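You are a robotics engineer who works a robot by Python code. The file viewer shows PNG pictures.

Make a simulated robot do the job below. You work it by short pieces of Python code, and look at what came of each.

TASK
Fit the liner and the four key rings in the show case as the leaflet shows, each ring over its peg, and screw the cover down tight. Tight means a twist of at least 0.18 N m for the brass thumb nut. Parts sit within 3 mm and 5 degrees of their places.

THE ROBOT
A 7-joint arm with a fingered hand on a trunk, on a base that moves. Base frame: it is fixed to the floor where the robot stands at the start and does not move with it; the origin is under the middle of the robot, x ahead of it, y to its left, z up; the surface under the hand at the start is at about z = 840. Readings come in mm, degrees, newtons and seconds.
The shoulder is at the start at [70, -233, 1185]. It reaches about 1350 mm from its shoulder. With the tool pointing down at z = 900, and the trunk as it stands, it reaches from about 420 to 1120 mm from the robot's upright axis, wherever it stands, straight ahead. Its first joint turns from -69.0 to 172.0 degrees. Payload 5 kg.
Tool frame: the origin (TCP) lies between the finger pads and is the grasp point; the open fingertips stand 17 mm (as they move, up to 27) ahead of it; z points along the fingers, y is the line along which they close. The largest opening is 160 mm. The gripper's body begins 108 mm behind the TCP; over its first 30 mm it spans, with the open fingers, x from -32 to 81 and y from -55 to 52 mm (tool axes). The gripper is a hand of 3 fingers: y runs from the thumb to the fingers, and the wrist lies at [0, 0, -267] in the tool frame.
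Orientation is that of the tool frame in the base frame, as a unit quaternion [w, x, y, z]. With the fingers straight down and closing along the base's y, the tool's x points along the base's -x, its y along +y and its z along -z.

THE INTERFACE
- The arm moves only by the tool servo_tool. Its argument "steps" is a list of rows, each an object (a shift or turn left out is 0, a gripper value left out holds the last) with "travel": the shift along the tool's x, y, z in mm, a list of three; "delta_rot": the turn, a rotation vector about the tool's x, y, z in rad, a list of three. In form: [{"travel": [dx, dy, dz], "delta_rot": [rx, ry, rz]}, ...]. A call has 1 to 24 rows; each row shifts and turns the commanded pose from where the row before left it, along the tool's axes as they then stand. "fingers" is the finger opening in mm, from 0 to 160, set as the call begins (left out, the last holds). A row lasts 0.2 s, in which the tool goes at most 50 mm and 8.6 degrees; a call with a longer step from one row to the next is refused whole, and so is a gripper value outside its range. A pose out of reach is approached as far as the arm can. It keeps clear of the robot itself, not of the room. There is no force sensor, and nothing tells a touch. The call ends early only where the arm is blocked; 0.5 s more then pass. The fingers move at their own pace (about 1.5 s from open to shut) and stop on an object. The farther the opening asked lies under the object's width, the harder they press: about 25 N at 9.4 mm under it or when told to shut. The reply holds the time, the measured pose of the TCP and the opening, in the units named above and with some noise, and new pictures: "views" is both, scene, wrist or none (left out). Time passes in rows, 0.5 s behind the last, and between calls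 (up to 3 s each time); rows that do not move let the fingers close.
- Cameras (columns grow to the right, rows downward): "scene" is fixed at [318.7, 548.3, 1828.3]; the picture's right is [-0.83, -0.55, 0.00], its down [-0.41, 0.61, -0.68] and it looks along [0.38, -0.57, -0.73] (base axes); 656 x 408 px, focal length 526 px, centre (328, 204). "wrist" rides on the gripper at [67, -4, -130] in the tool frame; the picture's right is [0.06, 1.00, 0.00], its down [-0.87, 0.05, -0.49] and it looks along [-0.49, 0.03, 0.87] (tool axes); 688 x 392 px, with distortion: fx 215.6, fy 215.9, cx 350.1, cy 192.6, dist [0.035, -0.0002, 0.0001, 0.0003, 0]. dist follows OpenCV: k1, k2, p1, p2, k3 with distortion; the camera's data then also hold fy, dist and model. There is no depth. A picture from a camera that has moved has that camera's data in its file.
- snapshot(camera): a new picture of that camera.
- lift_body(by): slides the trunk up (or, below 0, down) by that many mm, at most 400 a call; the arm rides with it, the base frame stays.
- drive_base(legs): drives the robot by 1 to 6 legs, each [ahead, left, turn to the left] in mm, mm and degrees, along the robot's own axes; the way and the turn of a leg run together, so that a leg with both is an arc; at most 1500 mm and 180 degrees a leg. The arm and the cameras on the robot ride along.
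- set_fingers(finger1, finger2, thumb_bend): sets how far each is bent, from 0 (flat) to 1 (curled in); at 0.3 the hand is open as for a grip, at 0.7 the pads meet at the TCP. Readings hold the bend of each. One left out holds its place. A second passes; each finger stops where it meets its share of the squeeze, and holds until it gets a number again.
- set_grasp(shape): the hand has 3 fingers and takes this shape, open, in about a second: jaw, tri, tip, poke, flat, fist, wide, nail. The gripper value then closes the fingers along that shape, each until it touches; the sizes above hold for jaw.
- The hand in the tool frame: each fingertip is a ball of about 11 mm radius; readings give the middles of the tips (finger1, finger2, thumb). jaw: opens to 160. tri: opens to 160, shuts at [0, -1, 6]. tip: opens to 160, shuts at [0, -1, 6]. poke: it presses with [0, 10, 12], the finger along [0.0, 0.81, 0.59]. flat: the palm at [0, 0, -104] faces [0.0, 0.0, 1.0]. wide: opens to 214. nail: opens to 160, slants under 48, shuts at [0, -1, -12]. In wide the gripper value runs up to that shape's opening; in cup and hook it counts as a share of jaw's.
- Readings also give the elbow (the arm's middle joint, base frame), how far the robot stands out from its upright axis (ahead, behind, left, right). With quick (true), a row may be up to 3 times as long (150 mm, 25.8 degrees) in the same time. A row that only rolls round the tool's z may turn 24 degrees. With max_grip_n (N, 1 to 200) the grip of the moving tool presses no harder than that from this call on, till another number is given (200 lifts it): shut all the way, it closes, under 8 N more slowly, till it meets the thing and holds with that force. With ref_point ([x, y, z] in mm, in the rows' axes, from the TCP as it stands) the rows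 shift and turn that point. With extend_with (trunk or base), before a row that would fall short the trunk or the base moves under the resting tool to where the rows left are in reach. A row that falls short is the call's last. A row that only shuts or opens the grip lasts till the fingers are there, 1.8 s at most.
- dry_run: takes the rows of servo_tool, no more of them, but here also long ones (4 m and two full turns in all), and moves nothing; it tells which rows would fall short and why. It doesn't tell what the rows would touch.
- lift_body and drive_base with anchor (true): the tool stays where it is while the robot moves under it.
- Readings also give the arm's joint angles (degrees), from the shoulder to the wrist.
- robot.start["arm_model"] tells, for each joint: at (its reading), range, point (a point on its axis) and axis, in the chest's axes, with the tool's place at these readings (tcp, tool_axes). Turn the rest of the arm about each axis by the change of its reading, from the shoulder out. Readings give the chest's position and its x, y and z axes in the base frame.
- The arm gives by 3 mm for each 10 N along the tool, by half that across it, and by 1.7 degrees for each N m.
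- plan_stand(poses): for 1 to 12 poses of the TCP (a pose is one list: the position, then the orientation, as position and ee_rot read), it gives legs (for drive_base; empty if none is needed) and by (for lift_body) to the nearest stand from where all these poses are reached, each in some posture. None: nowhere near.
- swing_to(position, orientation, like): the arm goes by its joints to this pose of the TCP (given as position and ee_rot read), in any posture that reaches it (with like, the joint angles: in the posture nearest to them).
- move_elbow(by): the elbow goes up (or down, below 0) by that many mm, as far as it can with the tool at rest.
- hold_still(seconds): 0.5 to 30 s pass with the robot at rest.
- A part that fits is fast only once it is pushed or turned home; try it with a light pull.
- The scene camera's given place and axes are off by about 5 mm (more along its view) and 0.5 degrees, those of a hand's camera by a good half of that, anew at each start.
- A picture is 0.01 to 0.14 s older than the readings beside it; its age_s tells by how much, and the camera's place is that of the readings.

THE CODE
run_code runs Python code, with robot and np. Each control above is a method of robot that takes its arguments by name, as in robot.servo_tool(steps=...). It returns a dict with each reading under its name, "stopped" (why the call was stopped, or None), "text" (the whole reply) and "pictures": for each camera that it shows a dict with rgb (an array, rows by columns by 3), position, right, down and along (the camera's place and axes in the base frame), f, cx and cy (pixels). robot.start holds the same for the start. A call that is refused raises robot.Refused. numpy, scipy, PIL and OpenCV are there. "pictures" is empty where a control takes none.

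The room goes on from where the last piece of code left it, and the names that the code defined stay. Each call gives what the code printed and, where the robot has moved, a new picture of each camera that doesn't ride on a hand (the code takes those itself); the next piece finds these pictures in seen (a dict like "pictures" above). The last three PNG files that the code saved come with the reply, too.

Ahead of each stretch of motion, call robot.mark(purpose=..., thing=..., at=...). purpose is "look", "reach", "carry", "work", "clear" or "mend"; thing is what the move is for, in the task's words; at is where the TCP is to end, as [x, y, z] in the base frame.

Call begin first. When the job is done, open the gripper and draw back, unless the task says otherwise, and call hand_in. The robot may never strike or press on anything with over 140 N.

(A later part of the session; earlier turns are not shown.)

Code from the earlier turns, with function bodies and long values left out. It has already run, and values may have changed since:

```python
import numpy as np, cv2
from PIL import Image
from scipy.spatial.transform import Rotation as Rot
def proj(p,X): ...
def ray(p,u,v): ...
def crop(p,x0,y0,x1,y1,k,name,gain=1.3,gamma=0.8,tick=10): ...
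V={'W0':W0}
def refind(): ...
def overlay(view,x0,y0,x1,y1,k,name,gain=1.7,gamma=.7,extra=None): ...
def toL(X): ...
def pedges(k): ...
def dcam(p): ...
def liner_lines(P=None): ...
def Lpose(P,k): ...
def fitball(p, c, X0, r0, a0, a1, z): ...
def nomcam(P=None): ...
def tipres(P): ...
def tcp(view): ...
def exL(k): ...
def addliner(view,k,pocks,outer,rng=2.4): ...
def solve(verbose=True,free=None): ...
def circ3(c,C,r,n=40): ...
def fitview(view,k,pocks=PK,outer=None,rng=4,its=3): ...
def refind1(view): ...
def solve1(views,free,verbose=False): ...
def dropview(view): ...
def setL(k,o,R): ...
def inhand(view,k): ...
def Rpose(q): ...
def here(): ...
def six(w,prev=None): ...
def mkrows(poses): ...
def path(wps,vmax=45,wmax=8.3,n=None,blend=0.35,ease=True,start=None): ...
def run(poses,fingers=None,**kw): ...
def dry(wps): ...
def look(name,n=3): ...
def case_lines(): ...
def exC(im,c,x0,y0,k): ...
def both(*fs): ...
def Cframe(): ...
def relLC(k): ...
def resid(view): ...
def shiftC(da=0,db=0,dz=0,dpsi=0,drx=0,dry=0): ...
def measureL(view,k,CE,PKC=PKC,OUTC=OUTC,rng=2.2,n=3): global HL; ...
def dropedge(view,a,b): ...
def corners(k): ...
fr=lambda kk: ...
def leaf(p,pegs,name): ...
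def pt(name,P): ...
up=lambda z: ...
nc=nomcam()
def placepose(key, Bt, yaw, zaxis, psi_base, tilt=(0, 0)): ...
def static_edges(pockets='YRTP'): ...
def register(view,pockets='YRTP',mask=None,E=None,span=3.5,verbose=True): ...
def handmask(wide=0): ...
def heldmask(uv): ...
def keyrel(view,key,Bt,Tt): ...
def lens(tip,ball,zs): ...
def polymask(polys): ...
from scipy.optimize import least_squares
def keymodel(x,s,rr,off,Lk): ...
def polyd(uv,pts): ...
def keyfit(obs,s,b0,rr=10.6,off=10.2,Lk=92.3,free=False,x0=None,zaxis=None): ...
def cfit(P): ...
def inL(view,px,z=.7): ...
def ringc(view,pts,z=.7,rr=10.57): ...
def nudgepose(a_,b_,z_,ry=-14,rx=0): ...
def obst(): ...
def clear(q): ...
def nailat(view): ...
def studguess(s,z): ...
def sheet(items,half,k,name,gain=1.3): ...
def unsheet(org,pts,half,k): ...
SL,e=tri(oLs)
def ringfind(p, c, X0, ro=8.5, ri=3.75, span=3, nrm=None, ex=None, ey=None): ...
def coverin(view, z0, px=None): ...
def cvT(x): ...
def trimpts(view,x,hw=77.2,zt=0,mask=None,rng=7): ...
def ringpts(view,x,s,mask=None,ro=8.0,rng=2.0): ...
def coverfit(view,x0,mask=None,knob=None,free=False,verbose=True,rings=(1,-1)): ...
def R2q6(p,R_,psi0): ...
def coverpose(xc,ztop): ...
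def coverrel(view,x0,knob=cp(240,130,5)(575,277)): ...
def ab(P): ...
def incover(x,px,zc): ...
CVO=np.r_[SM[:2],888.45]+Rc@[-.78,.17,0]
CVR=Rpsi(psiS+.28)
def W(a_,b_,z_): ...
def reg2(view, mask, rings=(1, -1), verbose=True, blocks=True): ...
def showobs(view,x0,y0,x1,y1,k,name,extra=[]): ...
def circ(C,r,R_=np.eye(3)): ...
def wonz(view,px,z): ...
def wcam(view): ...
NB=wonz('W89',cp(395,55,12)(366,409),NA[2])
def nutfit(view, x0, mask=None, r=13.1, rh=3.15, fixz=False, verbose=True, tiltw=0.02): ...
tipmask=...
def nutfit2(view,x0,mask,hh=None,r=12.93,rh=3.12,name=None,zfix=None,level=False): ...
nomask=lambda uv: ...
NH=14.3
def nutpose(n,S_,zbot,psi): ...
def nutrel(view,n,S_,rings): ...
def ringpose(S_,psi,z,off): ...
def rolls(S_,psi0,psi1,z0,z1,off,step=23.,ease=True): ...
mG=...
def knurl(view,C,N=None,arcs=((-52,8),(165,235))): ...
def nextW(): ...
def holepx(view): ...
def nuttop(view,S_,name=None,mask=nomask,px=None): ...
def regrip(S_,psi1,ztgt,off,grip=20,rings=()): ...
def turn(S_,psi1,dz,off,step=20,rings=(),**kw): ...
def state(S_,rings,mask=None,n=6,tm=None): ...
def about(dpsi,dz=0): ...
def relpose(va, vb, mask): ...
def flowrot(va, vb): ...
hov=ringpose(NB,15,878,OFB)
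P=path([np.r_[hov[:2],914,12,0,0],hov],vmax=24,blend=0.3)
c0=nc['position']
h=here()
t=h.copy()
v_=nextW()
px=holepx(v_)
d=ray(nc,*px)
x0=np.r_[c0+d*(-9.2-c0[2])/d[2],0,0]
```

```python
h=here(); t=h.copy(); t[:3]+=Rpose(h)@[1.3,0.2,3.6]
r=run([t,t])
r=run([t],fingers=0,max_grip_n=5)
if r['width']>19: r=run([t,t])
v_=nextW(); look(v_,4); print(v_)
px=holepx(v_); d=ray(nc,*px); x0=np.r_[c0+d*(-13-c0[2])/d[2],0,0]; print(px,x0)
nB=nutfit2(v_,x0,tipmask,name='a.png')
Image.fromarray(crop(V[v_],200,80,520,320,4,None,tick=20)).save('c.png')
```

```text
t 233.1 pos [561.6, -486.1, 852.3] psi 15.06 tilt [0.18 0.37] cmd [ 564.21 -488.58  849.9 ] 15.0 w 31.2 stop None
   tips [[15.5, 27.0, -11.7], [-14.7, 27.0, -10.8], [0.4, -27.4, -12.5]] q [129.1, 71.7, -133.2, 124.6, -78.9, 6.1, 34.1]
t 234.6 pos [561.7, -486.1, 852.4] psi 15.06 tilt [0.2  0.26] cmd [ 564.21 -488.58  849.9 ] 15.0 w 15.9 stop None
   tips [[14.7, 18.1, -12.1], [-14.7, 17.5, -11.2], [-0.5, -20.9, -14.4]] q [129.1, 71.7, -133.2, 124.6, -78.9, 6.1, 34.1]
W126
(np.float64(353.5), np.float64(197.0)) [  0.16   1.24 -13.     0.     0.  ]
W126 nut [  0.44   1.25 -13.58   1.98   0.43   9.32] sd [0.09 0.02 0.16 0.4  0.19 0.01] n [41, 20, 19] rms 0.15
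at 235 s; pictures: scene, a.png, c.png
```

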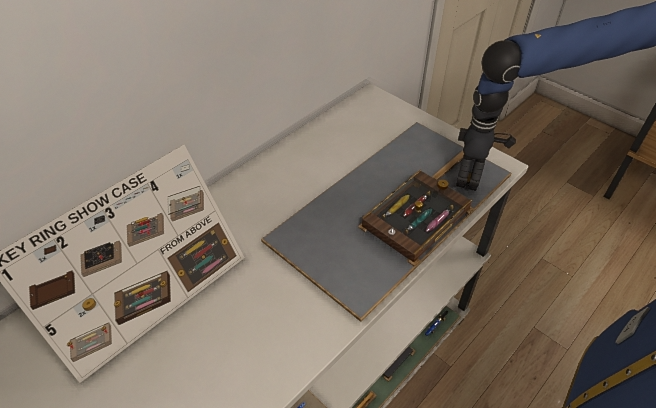

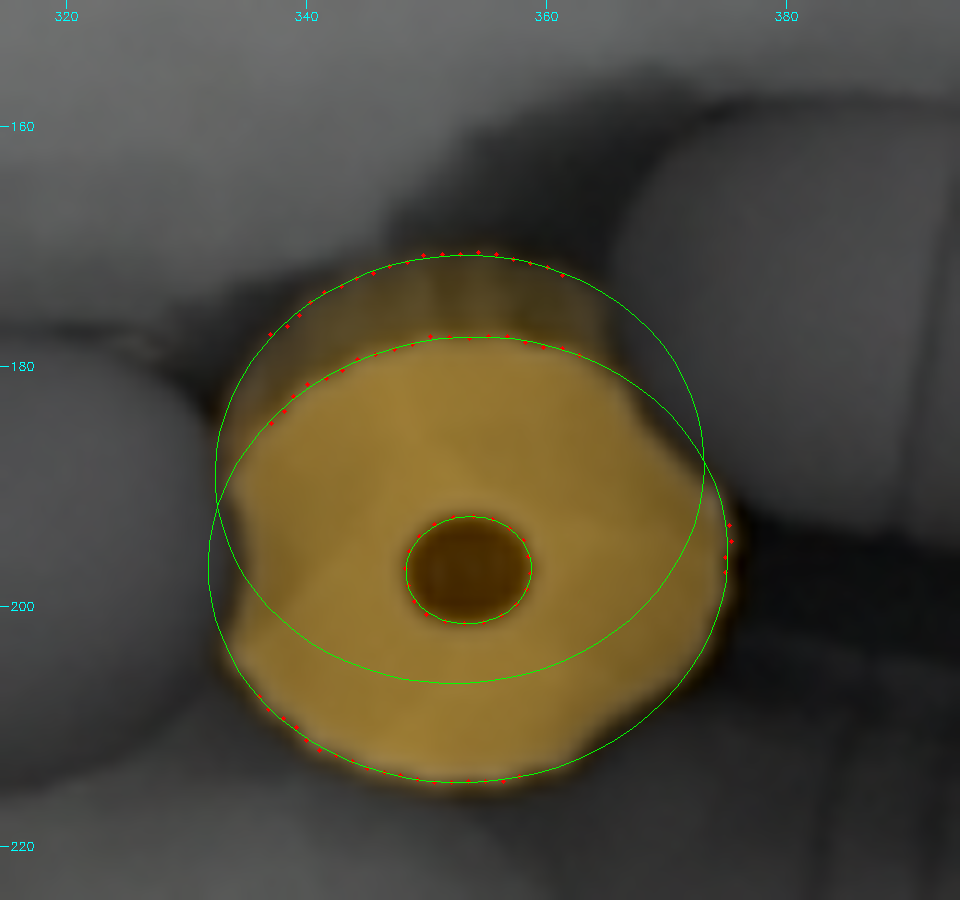

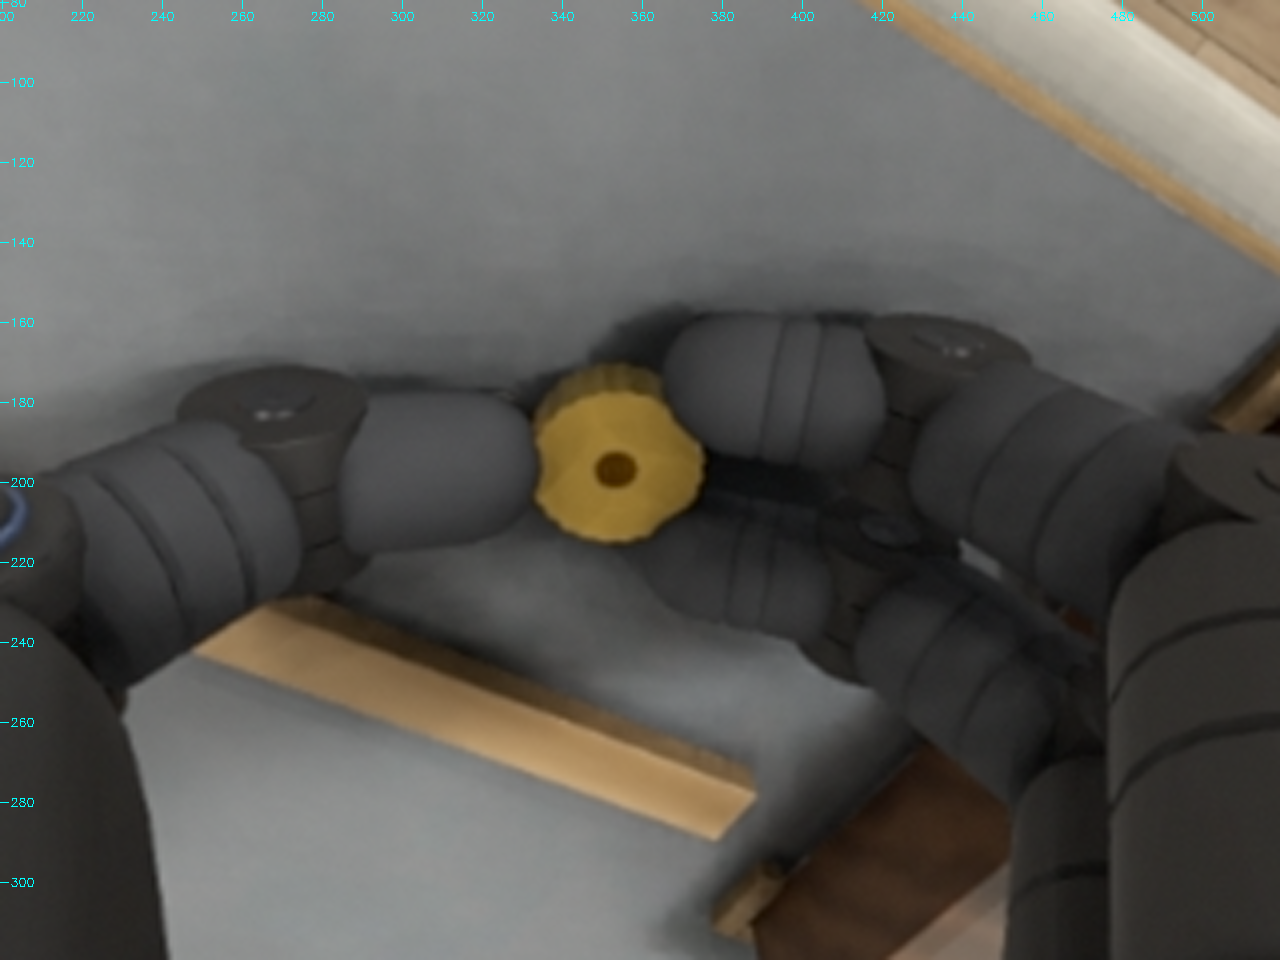

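```python
robot.mark(purpose='carry',thing='second brass thumb nut',at=[float(SL[0]),float(SL[1]),892.0])
h=here()
r=run([h+[0,0,z,0,0,0] for z in (5,13,21)])
v_=nextW(); look(v_,4); print(v_)
nB=nutfit2(v_,nB,tipmask,name='a.png')
Image.fromarray(crop(V[v_],200,80,520,320,4,None,tick=20)).save('c.png')
for psi in (240,246,252,258):
    print(psi,end=' '); dry([np.r_[here()[:2],925,40,0,0],np.r_[SL[:2],925,psi,0,0],np.r_[SL[:2],888,psi,0,0]])
```

```text
t 235.6 pos [563.0, -487.8, 873.5] psi 15.06 tilt [0.18 0.37] cmd [ 564.21 -488.58  870.9 ] 15.0 w 15.6 stop None
   tips [[14.8, 17.5, -12.1], [-14.7, 17.5, -11.2], [-0.5, -20.9, -14.4]] q [130.5, 72.0, -131.9, 124.7, -81.0, 7.7, 33.9]
W127
W127 nut [  0.55   1.03 -13.8    2.01   0.93   9.32] sd [0.08 0.02 0.15 0.37 0.18 0.01] n [41, 20, 20] rms 0.13
240 every row is in reach
246 every row is in reach
252 every row is in reach
258 every row is in reach
at 236 s; pictures: scene, a.png, c.png
```

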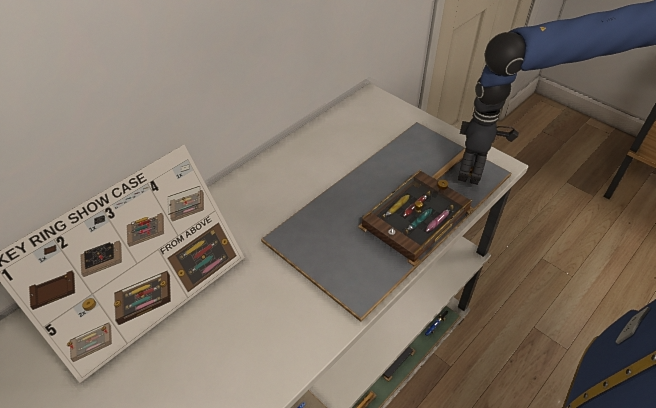

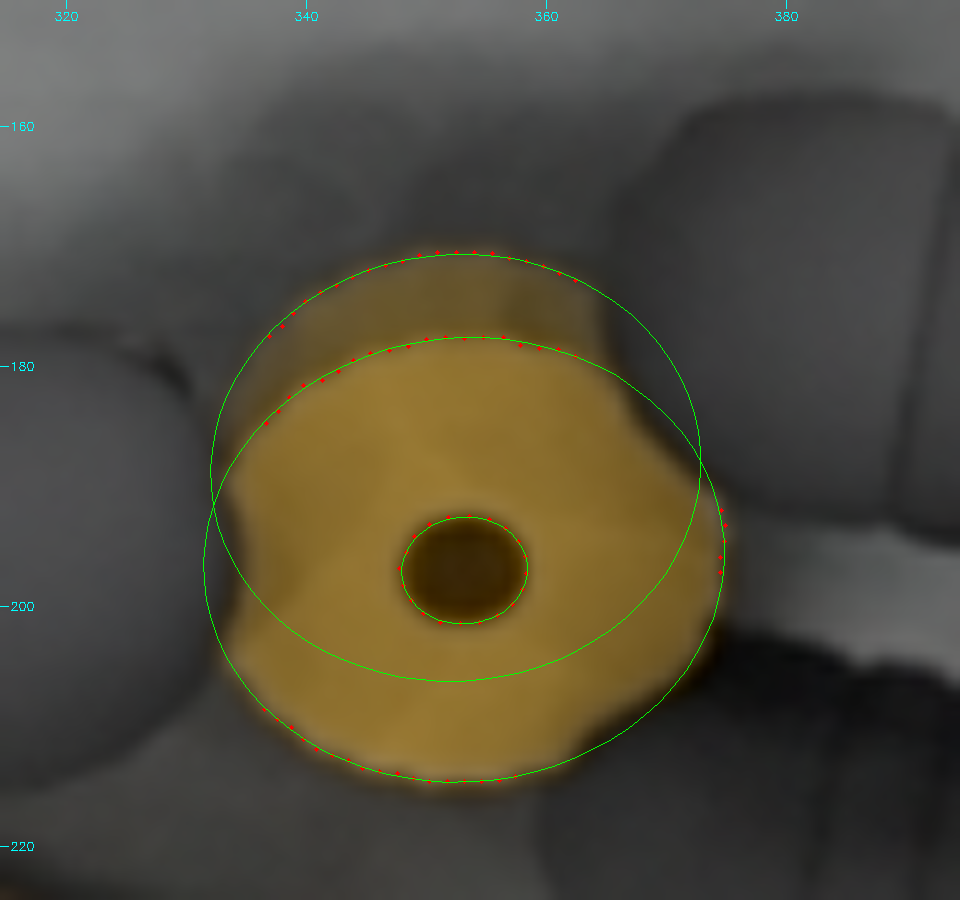

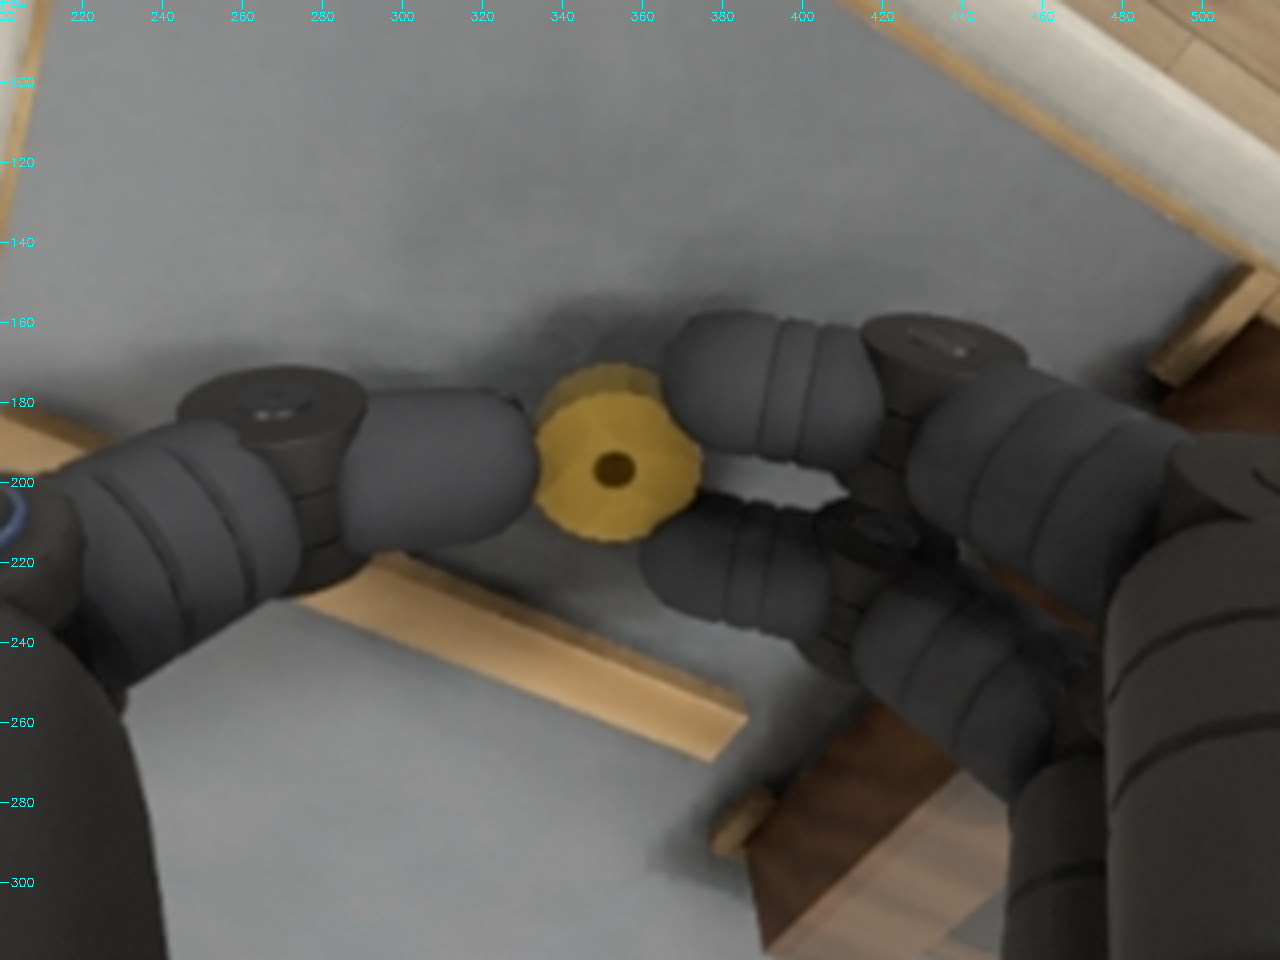

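```python
h=here()
pre=np.r_[W(-68,0,0)[:2],920,207,0,0]
wps=[np.r_[W(192,-14,0)[:2],926,50,0,0],pre]
P=path(wps,vmax=24,wmax=8.45,blend=0.25)
print(len(P))
for q in P: print(ab(q[:3]).round(1),q[3].round(1))
```

```text
24
[205.3 -14.1 877.5] 19.2
[201.7 -14.1 890.6] 27.5
[198.1 -14.  903.8] 35.9
[193.6 -14.  915.7] 44.2
[183.7 -13.5 920.6] 52.6
[171.9 -12.9 922.9] 60.9
[159.2 -12.2 924.1] 69.3
[146.  -11.5 924.6] 77.6
[132.4 -10.8 924.6] 86.0
[118.6 -10.  924.3] 94.3
[104.8  -9.3 924. ] 102.7
[ 91.   -8.6 923.7] 111.0
[ 77.2  -7.8 923.3] 119.3
[ 63.3  -7.1 923. ] 127.7
[ 49.5  -6.3 922.7] 136.0
[ 35.7  -5.6 922.4] 144.4
[ 21.9  -4.8 922.1] 152.7
[  8.   -4.1 921.8] 161.1
[ -5.8  -3.3 921.4] 169.4
[-19.6  -2.6 921.1] 177.8
[-33.4  -1.9 920.8] 186.1
[-47.3  -1.1 920.5] 194.5
[-61.1  -0.4 920.2] 202.8
[-68.   0. 920.] 207.0
at 236 s; pictures: none, as the robot has not moved
```

```python
r=run(P)
v_=nextW(); look(v_,6); print(v_, r['text'].split('\n')[9:11])
nB=nutfit2(v_,nB,tipmask)
reg2(v_,mG,rings=(-1,))
showobs(v_,0,0,688,392,2,'c.png',[])
Image.fromarray(crop(V[v_],270,100,400,230,8,None,tick=10)).save('a.png')
```

```text
t 241.0 pos [622.5, -217.9, 923.9] psi -152.93 tilt [0.17 0.28] cmd [ 625.55 -220.05  920.  ] 207.0 w 15.5 stop None
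   tips [[14.8, 17.5, -12.1], [-14.9, 16.3, -11.7], [0.2, -21.4, -12.8]] q [126.9, 40.8, -125.4, 125.8, -66.4, 16.1, -127.1]
W128 ["joints allow a turn about the tool's z of: [300.0, -40.0]", 'trunk travel left (down, up): [-575.0, 365.0]']
W128 nut [  0.24   0.37 -13.22  -1.84   0.27   9.32] sd [0.09 0.02 0.17 0.43 0.2  0.02] n [43, 20, 17] rms 0.15
W128 tcp [ 623.1  -220.04  923.12] ab [-67.59  -2.42 923.12] off [-2.46  0.01  3.12] q [207.27   0.06   0.43] sd [0.11 0.07 0.09] n 74 24 47 rms 0.13
at 241 s; pictures: scene, c.png, a.png
```

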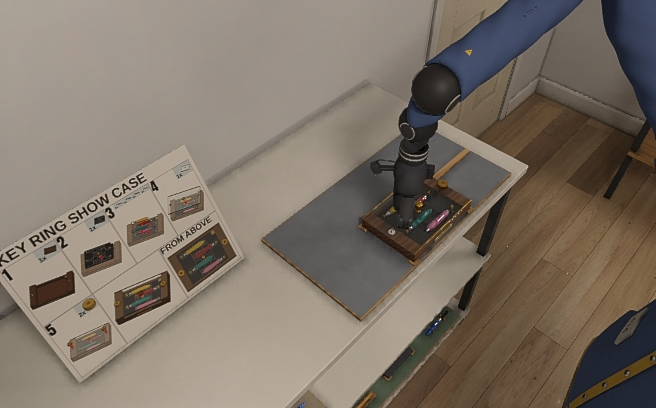

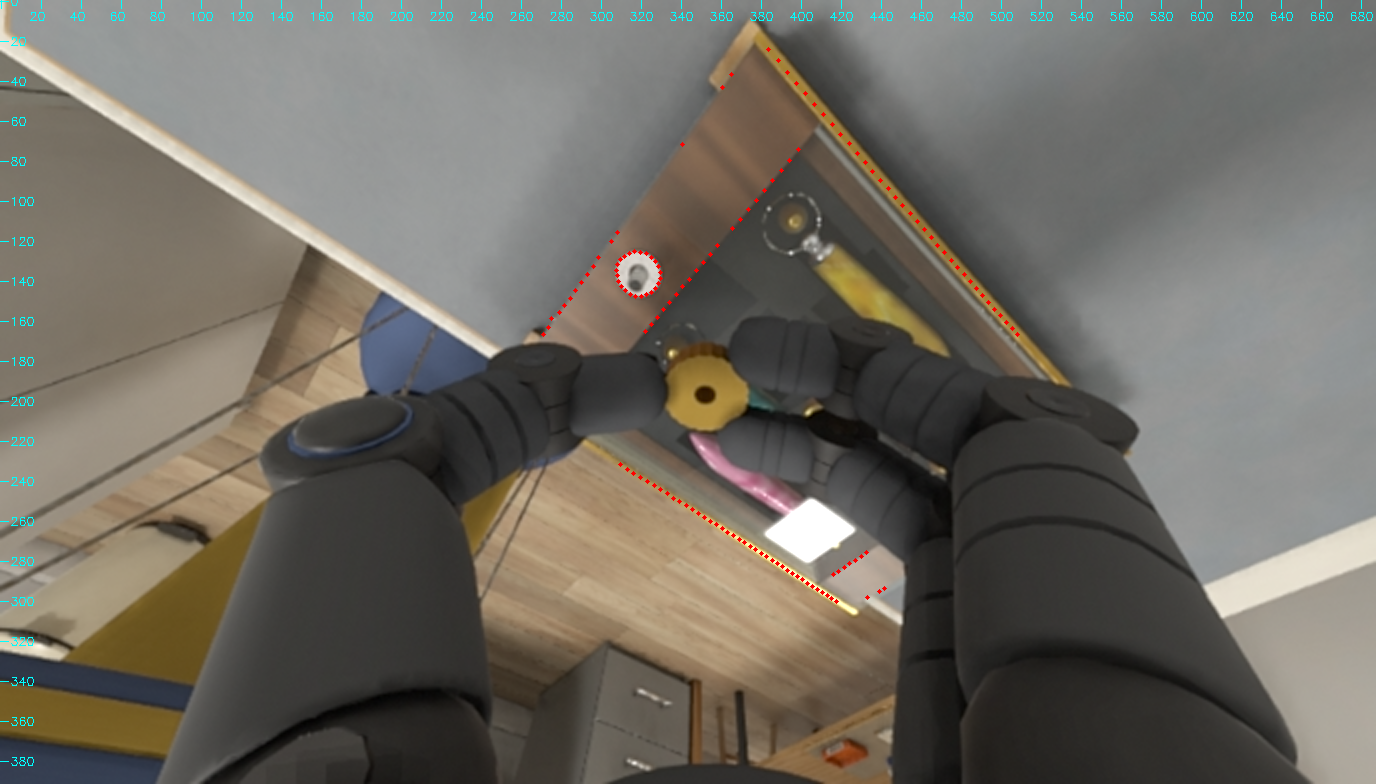

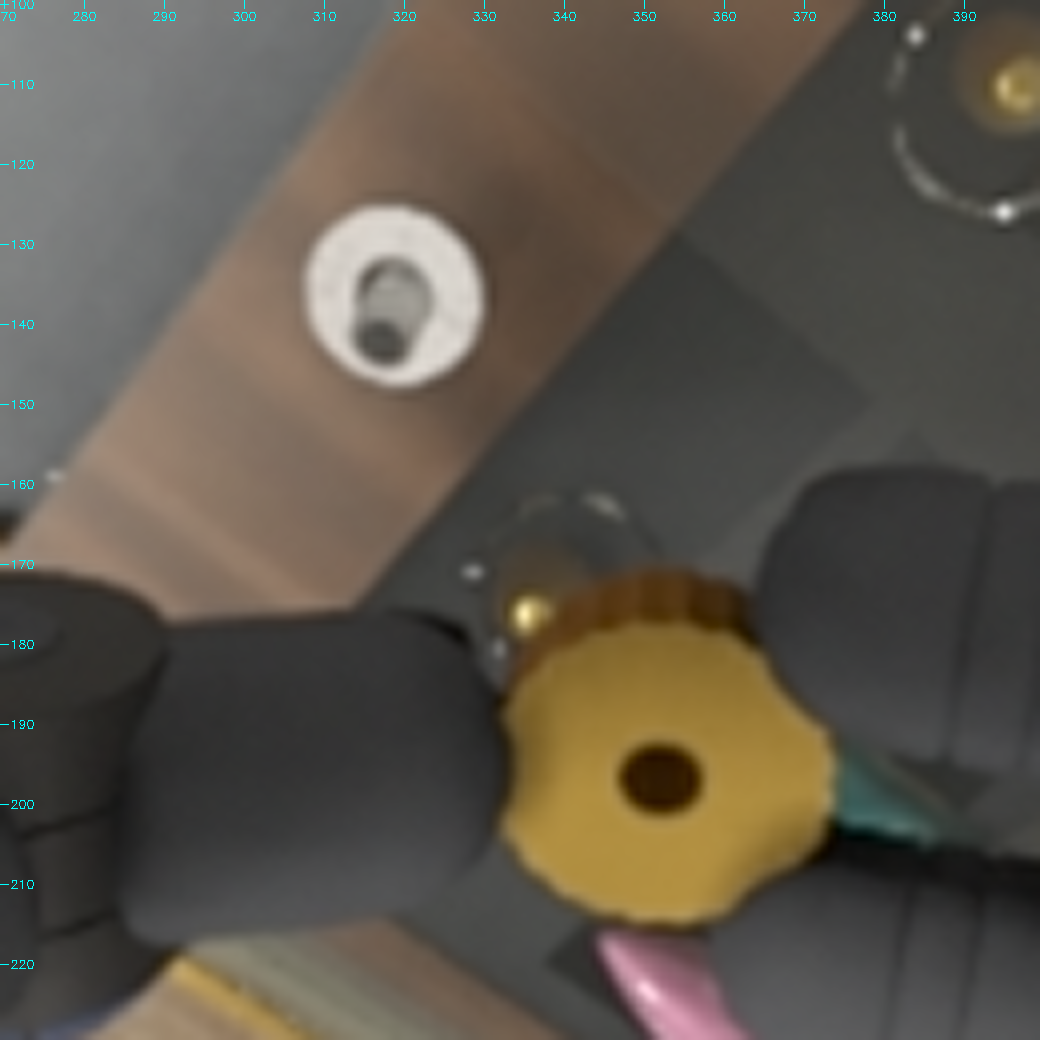

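```python
P1=wonz('W128',(317.1,142.2),901.35); print(P1,SL,ab(P1),ab(SL))
ringc=CVO+CVR@[-100.48,0,0]; print(ringc,ab(ringc), proj(wcam('W128'),SL))
for lv in (False,True):
    nutfit2('W128',nB,tipmask,name='a.png' if not lv else None,level=lv)
Image.fromarray(crop(V['W128'],302,120,336,154,28,None,tick=2)).save('c.png')
```

```text
[ 631.   -187.98  901.35] [ 631.3  -188.08  901.35] [-100.5   -0.2  901.4] [-100.5    0.1  901.4]
[ 631.12 -187.25  888.45] [-101.3   -0.2  888.4] [317.43 141.91]
W128 nut [  0.24   0.37 -13.22  -1.84   0.27   9.32] sd [0.09 0.02 0.17 0.43 0.2  0.02] n [43, 20, 17] rms 0.15
W128 nut [  0.06   0.42 -12.86  -0.    -0.     9.43] sd [0.1  0.03 0.17 0.02 0.02 0.1 ] n [43, 20, 16] rms 0.16
at 241 s; pictures: a.png, c.png
```

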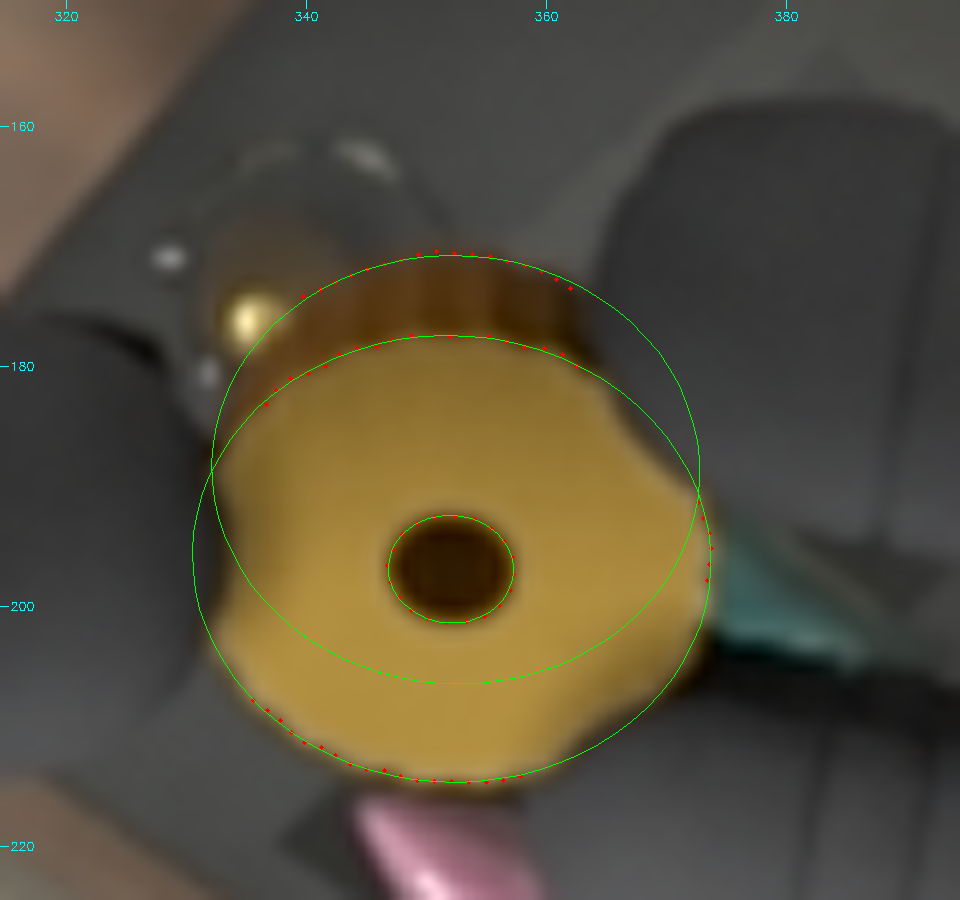

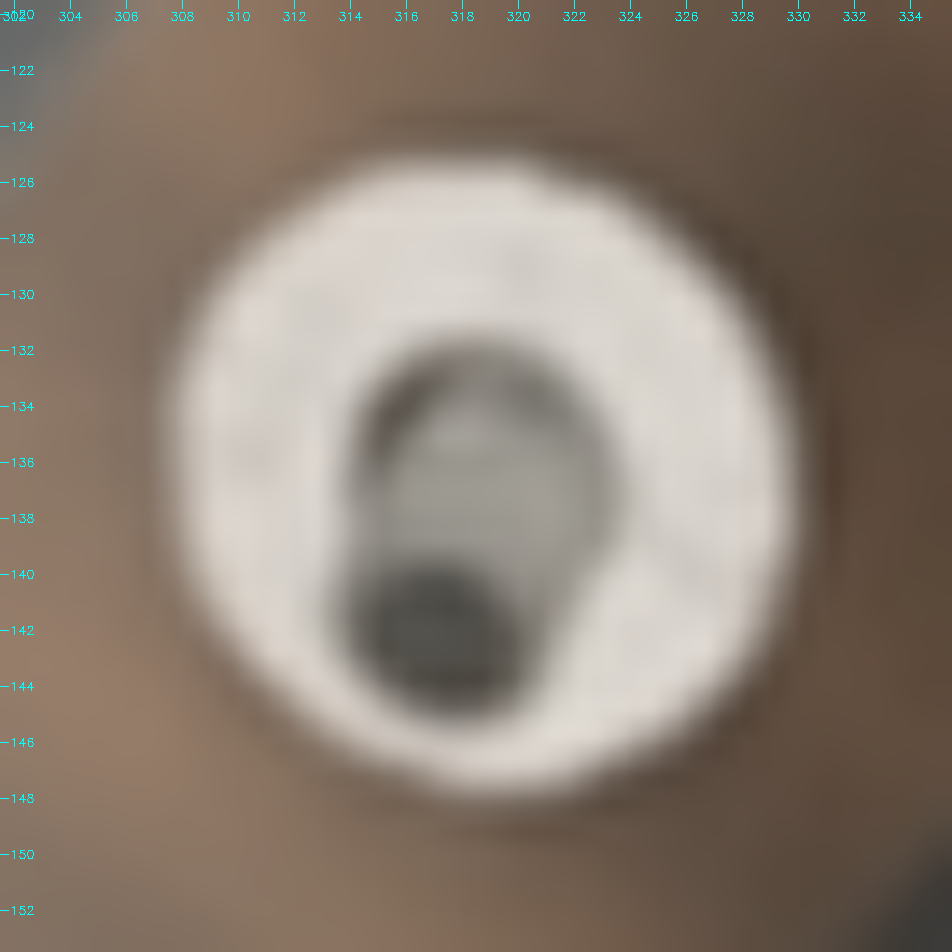

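```python
SL2=np.array([631.1,-188.0,901.35])
n0=np.r_[0.15,0.4,-13.0,0,0]
q=nutpose(n0,SL2,905.5,248); OFL=np.array([-1.5,-0.5,3.0]); q[:3]-=OFL; print(q)
P=path([np.r_[q[:2],912,240,0,0],q],vmax=12,wmax=8.4,blend=.3)
for p_ in P: print(ab(p_[:3]).round(1),p_[3].round(1))
r=run(P)
v_=nextW(); look(v_,6); print(v_, r['text'].split('\n')[9])
nB=nutfit2(v_,nB,tipmask,name='a.png')
e=nutrel(v_,nB,SL2,(-1,))
showobs(v_,0,0,688,392,2,'c.png',[])
Image.fromarray(crop(V[v_],290,130,420,240,8,None,tick=10)).save('b.png')
```

```text
[ 632.17 -187.49  903.8   248.      0.      0.  ]
[-72.1   0.1 919. ] 211.1
[-80.4   0.3 917. ] 219.3
[-88.6   0.6 915. ] 227.5
[-96.6   0.8 912.8] 235.7
[-101.2    0.9  908. ] 243.9
[-101.2    0.9  903.8] 248.0
t 242.7 pos [630.0, -184.6, 908.2] psi -111.92 tilt [0.19 0.13] cmd [ 632.17 -187.49  903.8 ] 248.0 w 15.5 stop None
   tips [[14.9, 16.7, -13.1], [-14.9, 16.3, -11.7], [0.2, -21.4, -12.8]] q [126.2, 36.3, -126.7, 124.7, -63.0, 15.6, -165.3]
W129 joints allow a turn about the tool's z of: [340.0, -10.0]
W129 nut [ -0.46   0.4  -12.03  -3.33  -1.01   9.32] sd [0.1  0.03 0.18 0.46 0.23 0.02] n [44, 20, 19] rms 0.17
W129 tcp [ 631.64 -189.17  907.29] ab [-99.47   0.67 907.29] off [-0.53 -1.68  3.49] q [248.28  -0.18   0.2 ] sd [0.15 0.09 0.22] n 39 0 91 rms 0.09
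nut bottom - stud top (a,b,z) [1.99 1.8  3.7 ] top [ 1.62  0.99 17.97] tilt a,b [1.5 3.3]
at 243 s; pictures: scene, a.png, c.png, b.png
```

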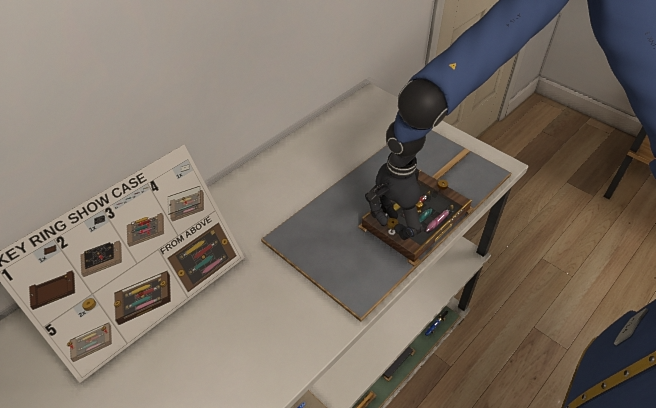

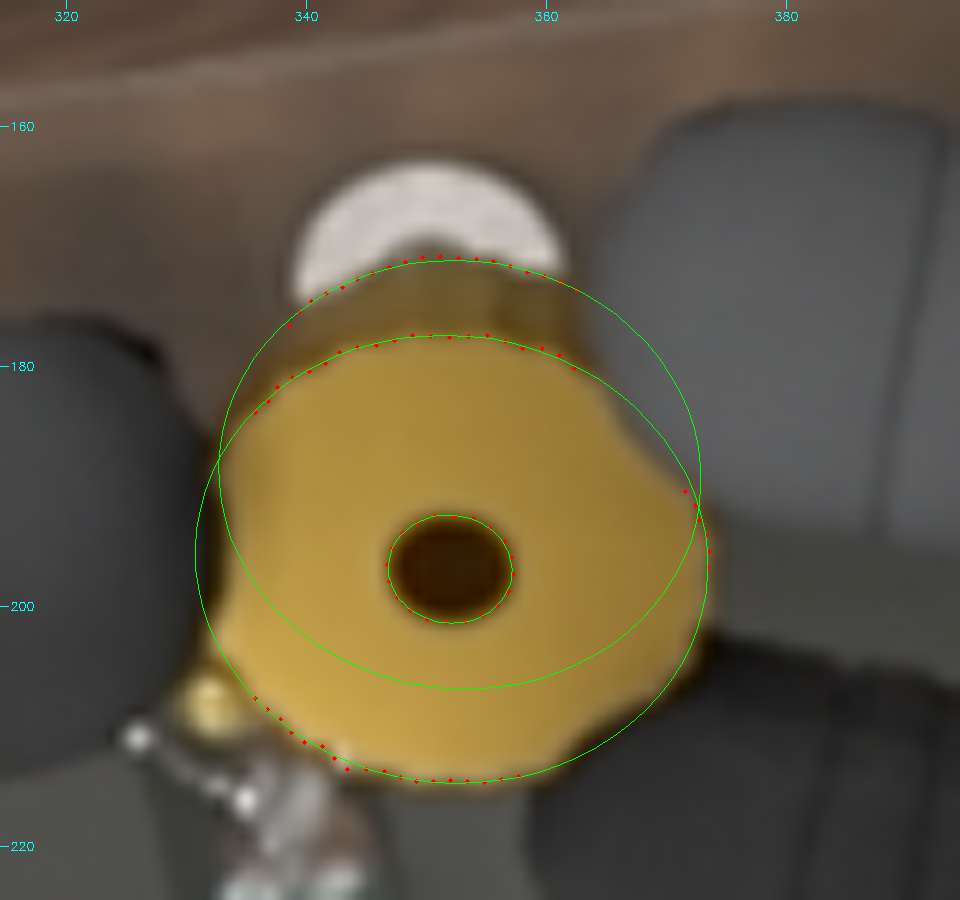

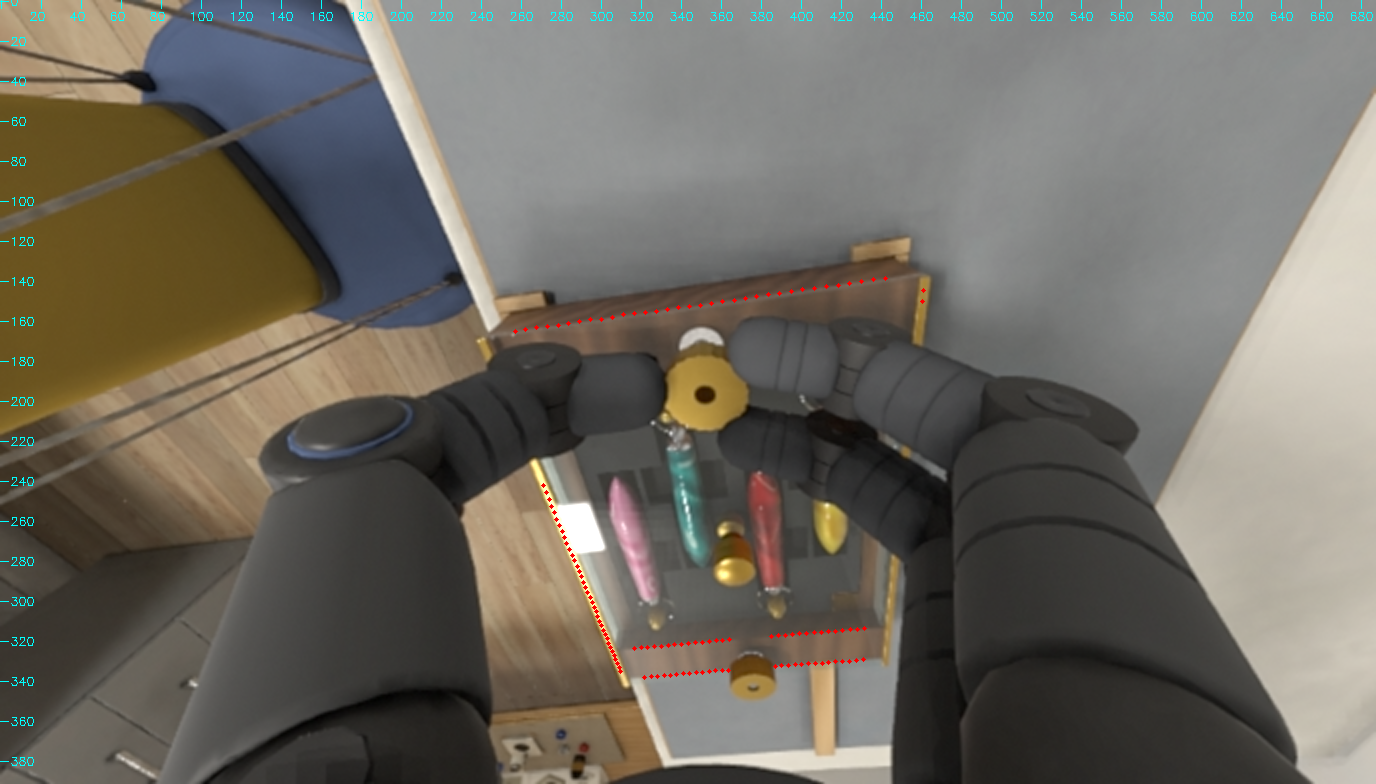

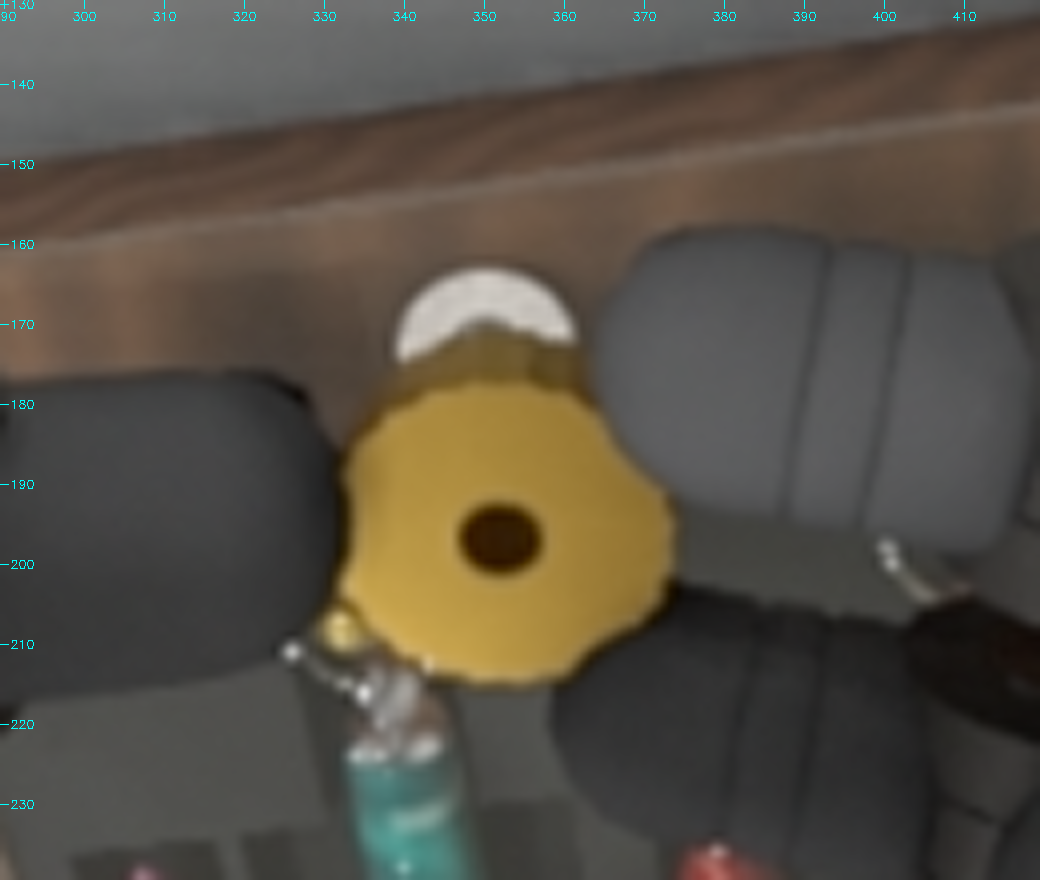

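```python
from scipy.ndimage import gaussian_filter, map_coordinates
def tm2(Q):
    Q=np.atleast_2d(Q); return tipmask(Q)|(np.hypot(Q[:,0]-381,Q[:,1]-176)<20.5)|(np.hypot(Q[:,0]-376,Q[:,1]-220)<20.5)
for k in ('W126','W127','W128','W129'):
    nutfit2(k,np.r_[0.2,.6,-13,0,0],tm2)
p_,R_=V['W129']['pose']; wc=wcam('W129')
# white ring, visible arc
g=gaussian_filter(V['W129']['rgb'].astype(float).sum(2),.5); Ct=R_.T@(ringc-p_); ob=[]
for a in np.radians(np.arange(-85,72,5.)):
    rs=8+np.arange(-1.6,1.61,.05); Q=proj(nc,Ct+np.c_[rs*np.cos(a),rs*np.sin(a),0*rs]); d_=gaussian_filter(-np.gradient(map_coordinates(g,[Q[:,1],Q[:,0]],order=3)),2); ob.append(Q[np.argmax(d_)])
ob=np.array(ob)
so=least_squares(lambda x:polyd(proj(nc,circ(Ct+[x[0],x[1],0],8,np.eye(3))),ob),[0,0],loss='soft_l1',f_scale=.2); print('ring shift in tool',so.x,np.sqrt(np.mean(so.fun**2)))
print('stud top in tool',R_.T@(SL2-p_), 'by ring',R_.T@(SL2-p_)+np.r_[so.x,0])
ims=[crop(V[k],322,160,384,222,10,None,tick=10) for k in ('W126','W127','W128','W129')]
Image.fromarray(np.vstack([np.hstack(ims[:2]),np.hstack(ims[2:])])).save('a.png')
```

```text
W126 nut [  0.41   1.24 -13.52   2.     0.46   9.32] sd [0.09 0.02 0.17 0.42 0.2  0.01] n [34, 20, 18] rms 0.14
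W127 nut [  0.54   1.02 -13.79   1.93   1.02   9.32] sd [0.09 0.02 0.17 0.41 0.2  0.01] n [33, 20, 18] rms 0.13
W128 nut [  0.32   0.38 -13.35  -1.82   0.45   9.32] sd [0.09 0.02 0.18 0.44 0.2  0.01] n [35, 20, 15] rms 0.13
W129 nut [ -0.39   0.42 -12.16  -3.21  -0.99   9.32] sd [0.1  0.03 0.19 0.47 0.22 0.02] n [35, 20, 17] rms 0.15
ring shift in tool [-0.67  0.56] 0.06617478214293186
stud top in tool [ 0.86 -0.95  5.94] by ring [ 0.19 -0.39  5.94]
at 243 s; pictures: a.png
```

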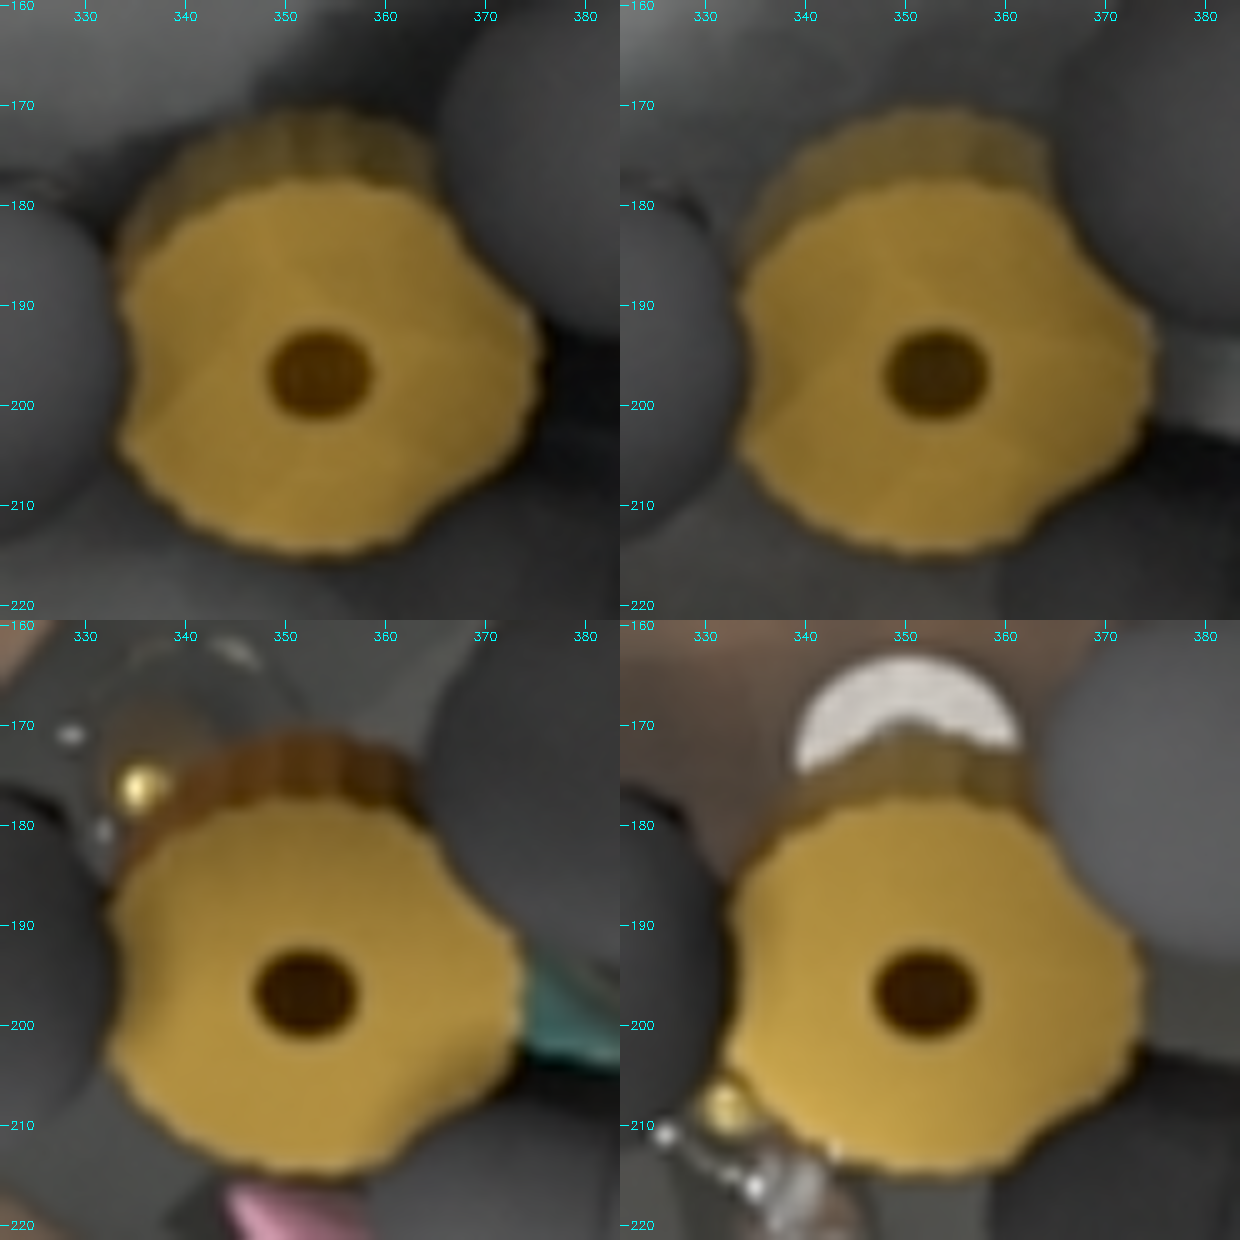

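```python
def ringrel(view,n,arc=(-80,68)):
    p_,R_=V[view]['pose']; g=gaussian_filter(V[view]['rgb'].astype(float)[...,2],.5); Ct=R_.T@(ringc-p_); ob=[]
    for a in np.radians(np.arange(arc[0],arc[1],5.)):
        rs=8+np.arange(-1.6,1.61,.05); Q=proj(nc,Ct+np.c_[rs*np.cos(a),rs*np.sin(a),0*rs]); d_=gaussian_filter(-np.gradient(map_coordinates(g,[Q[:,1],Q[:,0]],order=3)),2); i=np.argmax(d_)
        if d_[i]>1.5 and 0<i<len(d_)-1: ob.append(Q[i])
    ob=np.array(ob)
    so=least_squares(lambda x:polyd(proj(nc,circ(Ct+[x[0],x[1],0],8,np.eye(3))),ob),[0,0],loss='soft_l1',f_scale=.2)
    st=R_.T@(SL2-p_); Rn=Rot.from_rotvec(np.radians([n[3],n[4],0])).as_matrix(); bot=n[:3]+Rn[:,2]*NH
    print('ring shift',so.x.round(2),len(ob),'rms %.2f'%np.sqrt(np.mean(so.fun**2)),'stud in tool',st.round(2),'by ring',(st+np.r_[so.x,0]).round(2),'nut bottom',bot.round(2))
h=here(); t=h.copy(); t[:3]+=Rpose(h)@[0.6,-1.55,3.3]
r=run([h+(t-h)*np.array([1,1,.5,0,0,0]),t])
v_=nextW(); look(v_,6); print(v_)
nB=nutfit2(v_,nB,tm2,name='a.png')
e=nutrel(v_,nB,SL2,(-1,)); ringrel(v_,nB,(-65,55))
Image.fromarray(crop(V[v_],290,130,420,240,8,None,tick=10)).save('b.png')
```

```text
t 243.5 pos [628.8, -184.1, 905.4] psi -112.02 tilt [-0.16  0.03] cmd [ 630.96 -186.35  900.5 ] 248.0 w 14.2 stop None
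   tips [[15.3, 16.7, -12.8], [-14.9, 17.1, -11.4], [-0.1, -21.3, -12.8]] q [125.8, 36.1, -126.7, 124.7, -63.0, 15.5, -164.9]
W130
W130 nut [ -0.8    1.26 -10.68  -0.04  -0.95   9.31] sd [0.1  0.03 0.2  0.46 0.22 0.01] n [33, 20, 18] rms 0.15
W130 tcp [ 630.37 -187.54  904.58] ab [-100.85   -0.87  904.58] off [-0.59 -1.19  4.08] q [248.1    0.05   0.04] sd [0.14 0.09 0.2 ] n 40 0 86 rms 0.09
nut bottom - stud top (a,b,z) [ 0.95  0.22 -0.39] top [ 0.72  0.27 13.91] tilt a,b [ 0.9 -0.2]
ring shift [-0.7   0.52] 24 rms 0.06 stud in tool [-0.16  0.85  3.23] by ring [-0.85  1.37  3.23] nut bottom [-1.04  1.27  3.62]
at 244 s; pictures: scene, a.png, b.png
```

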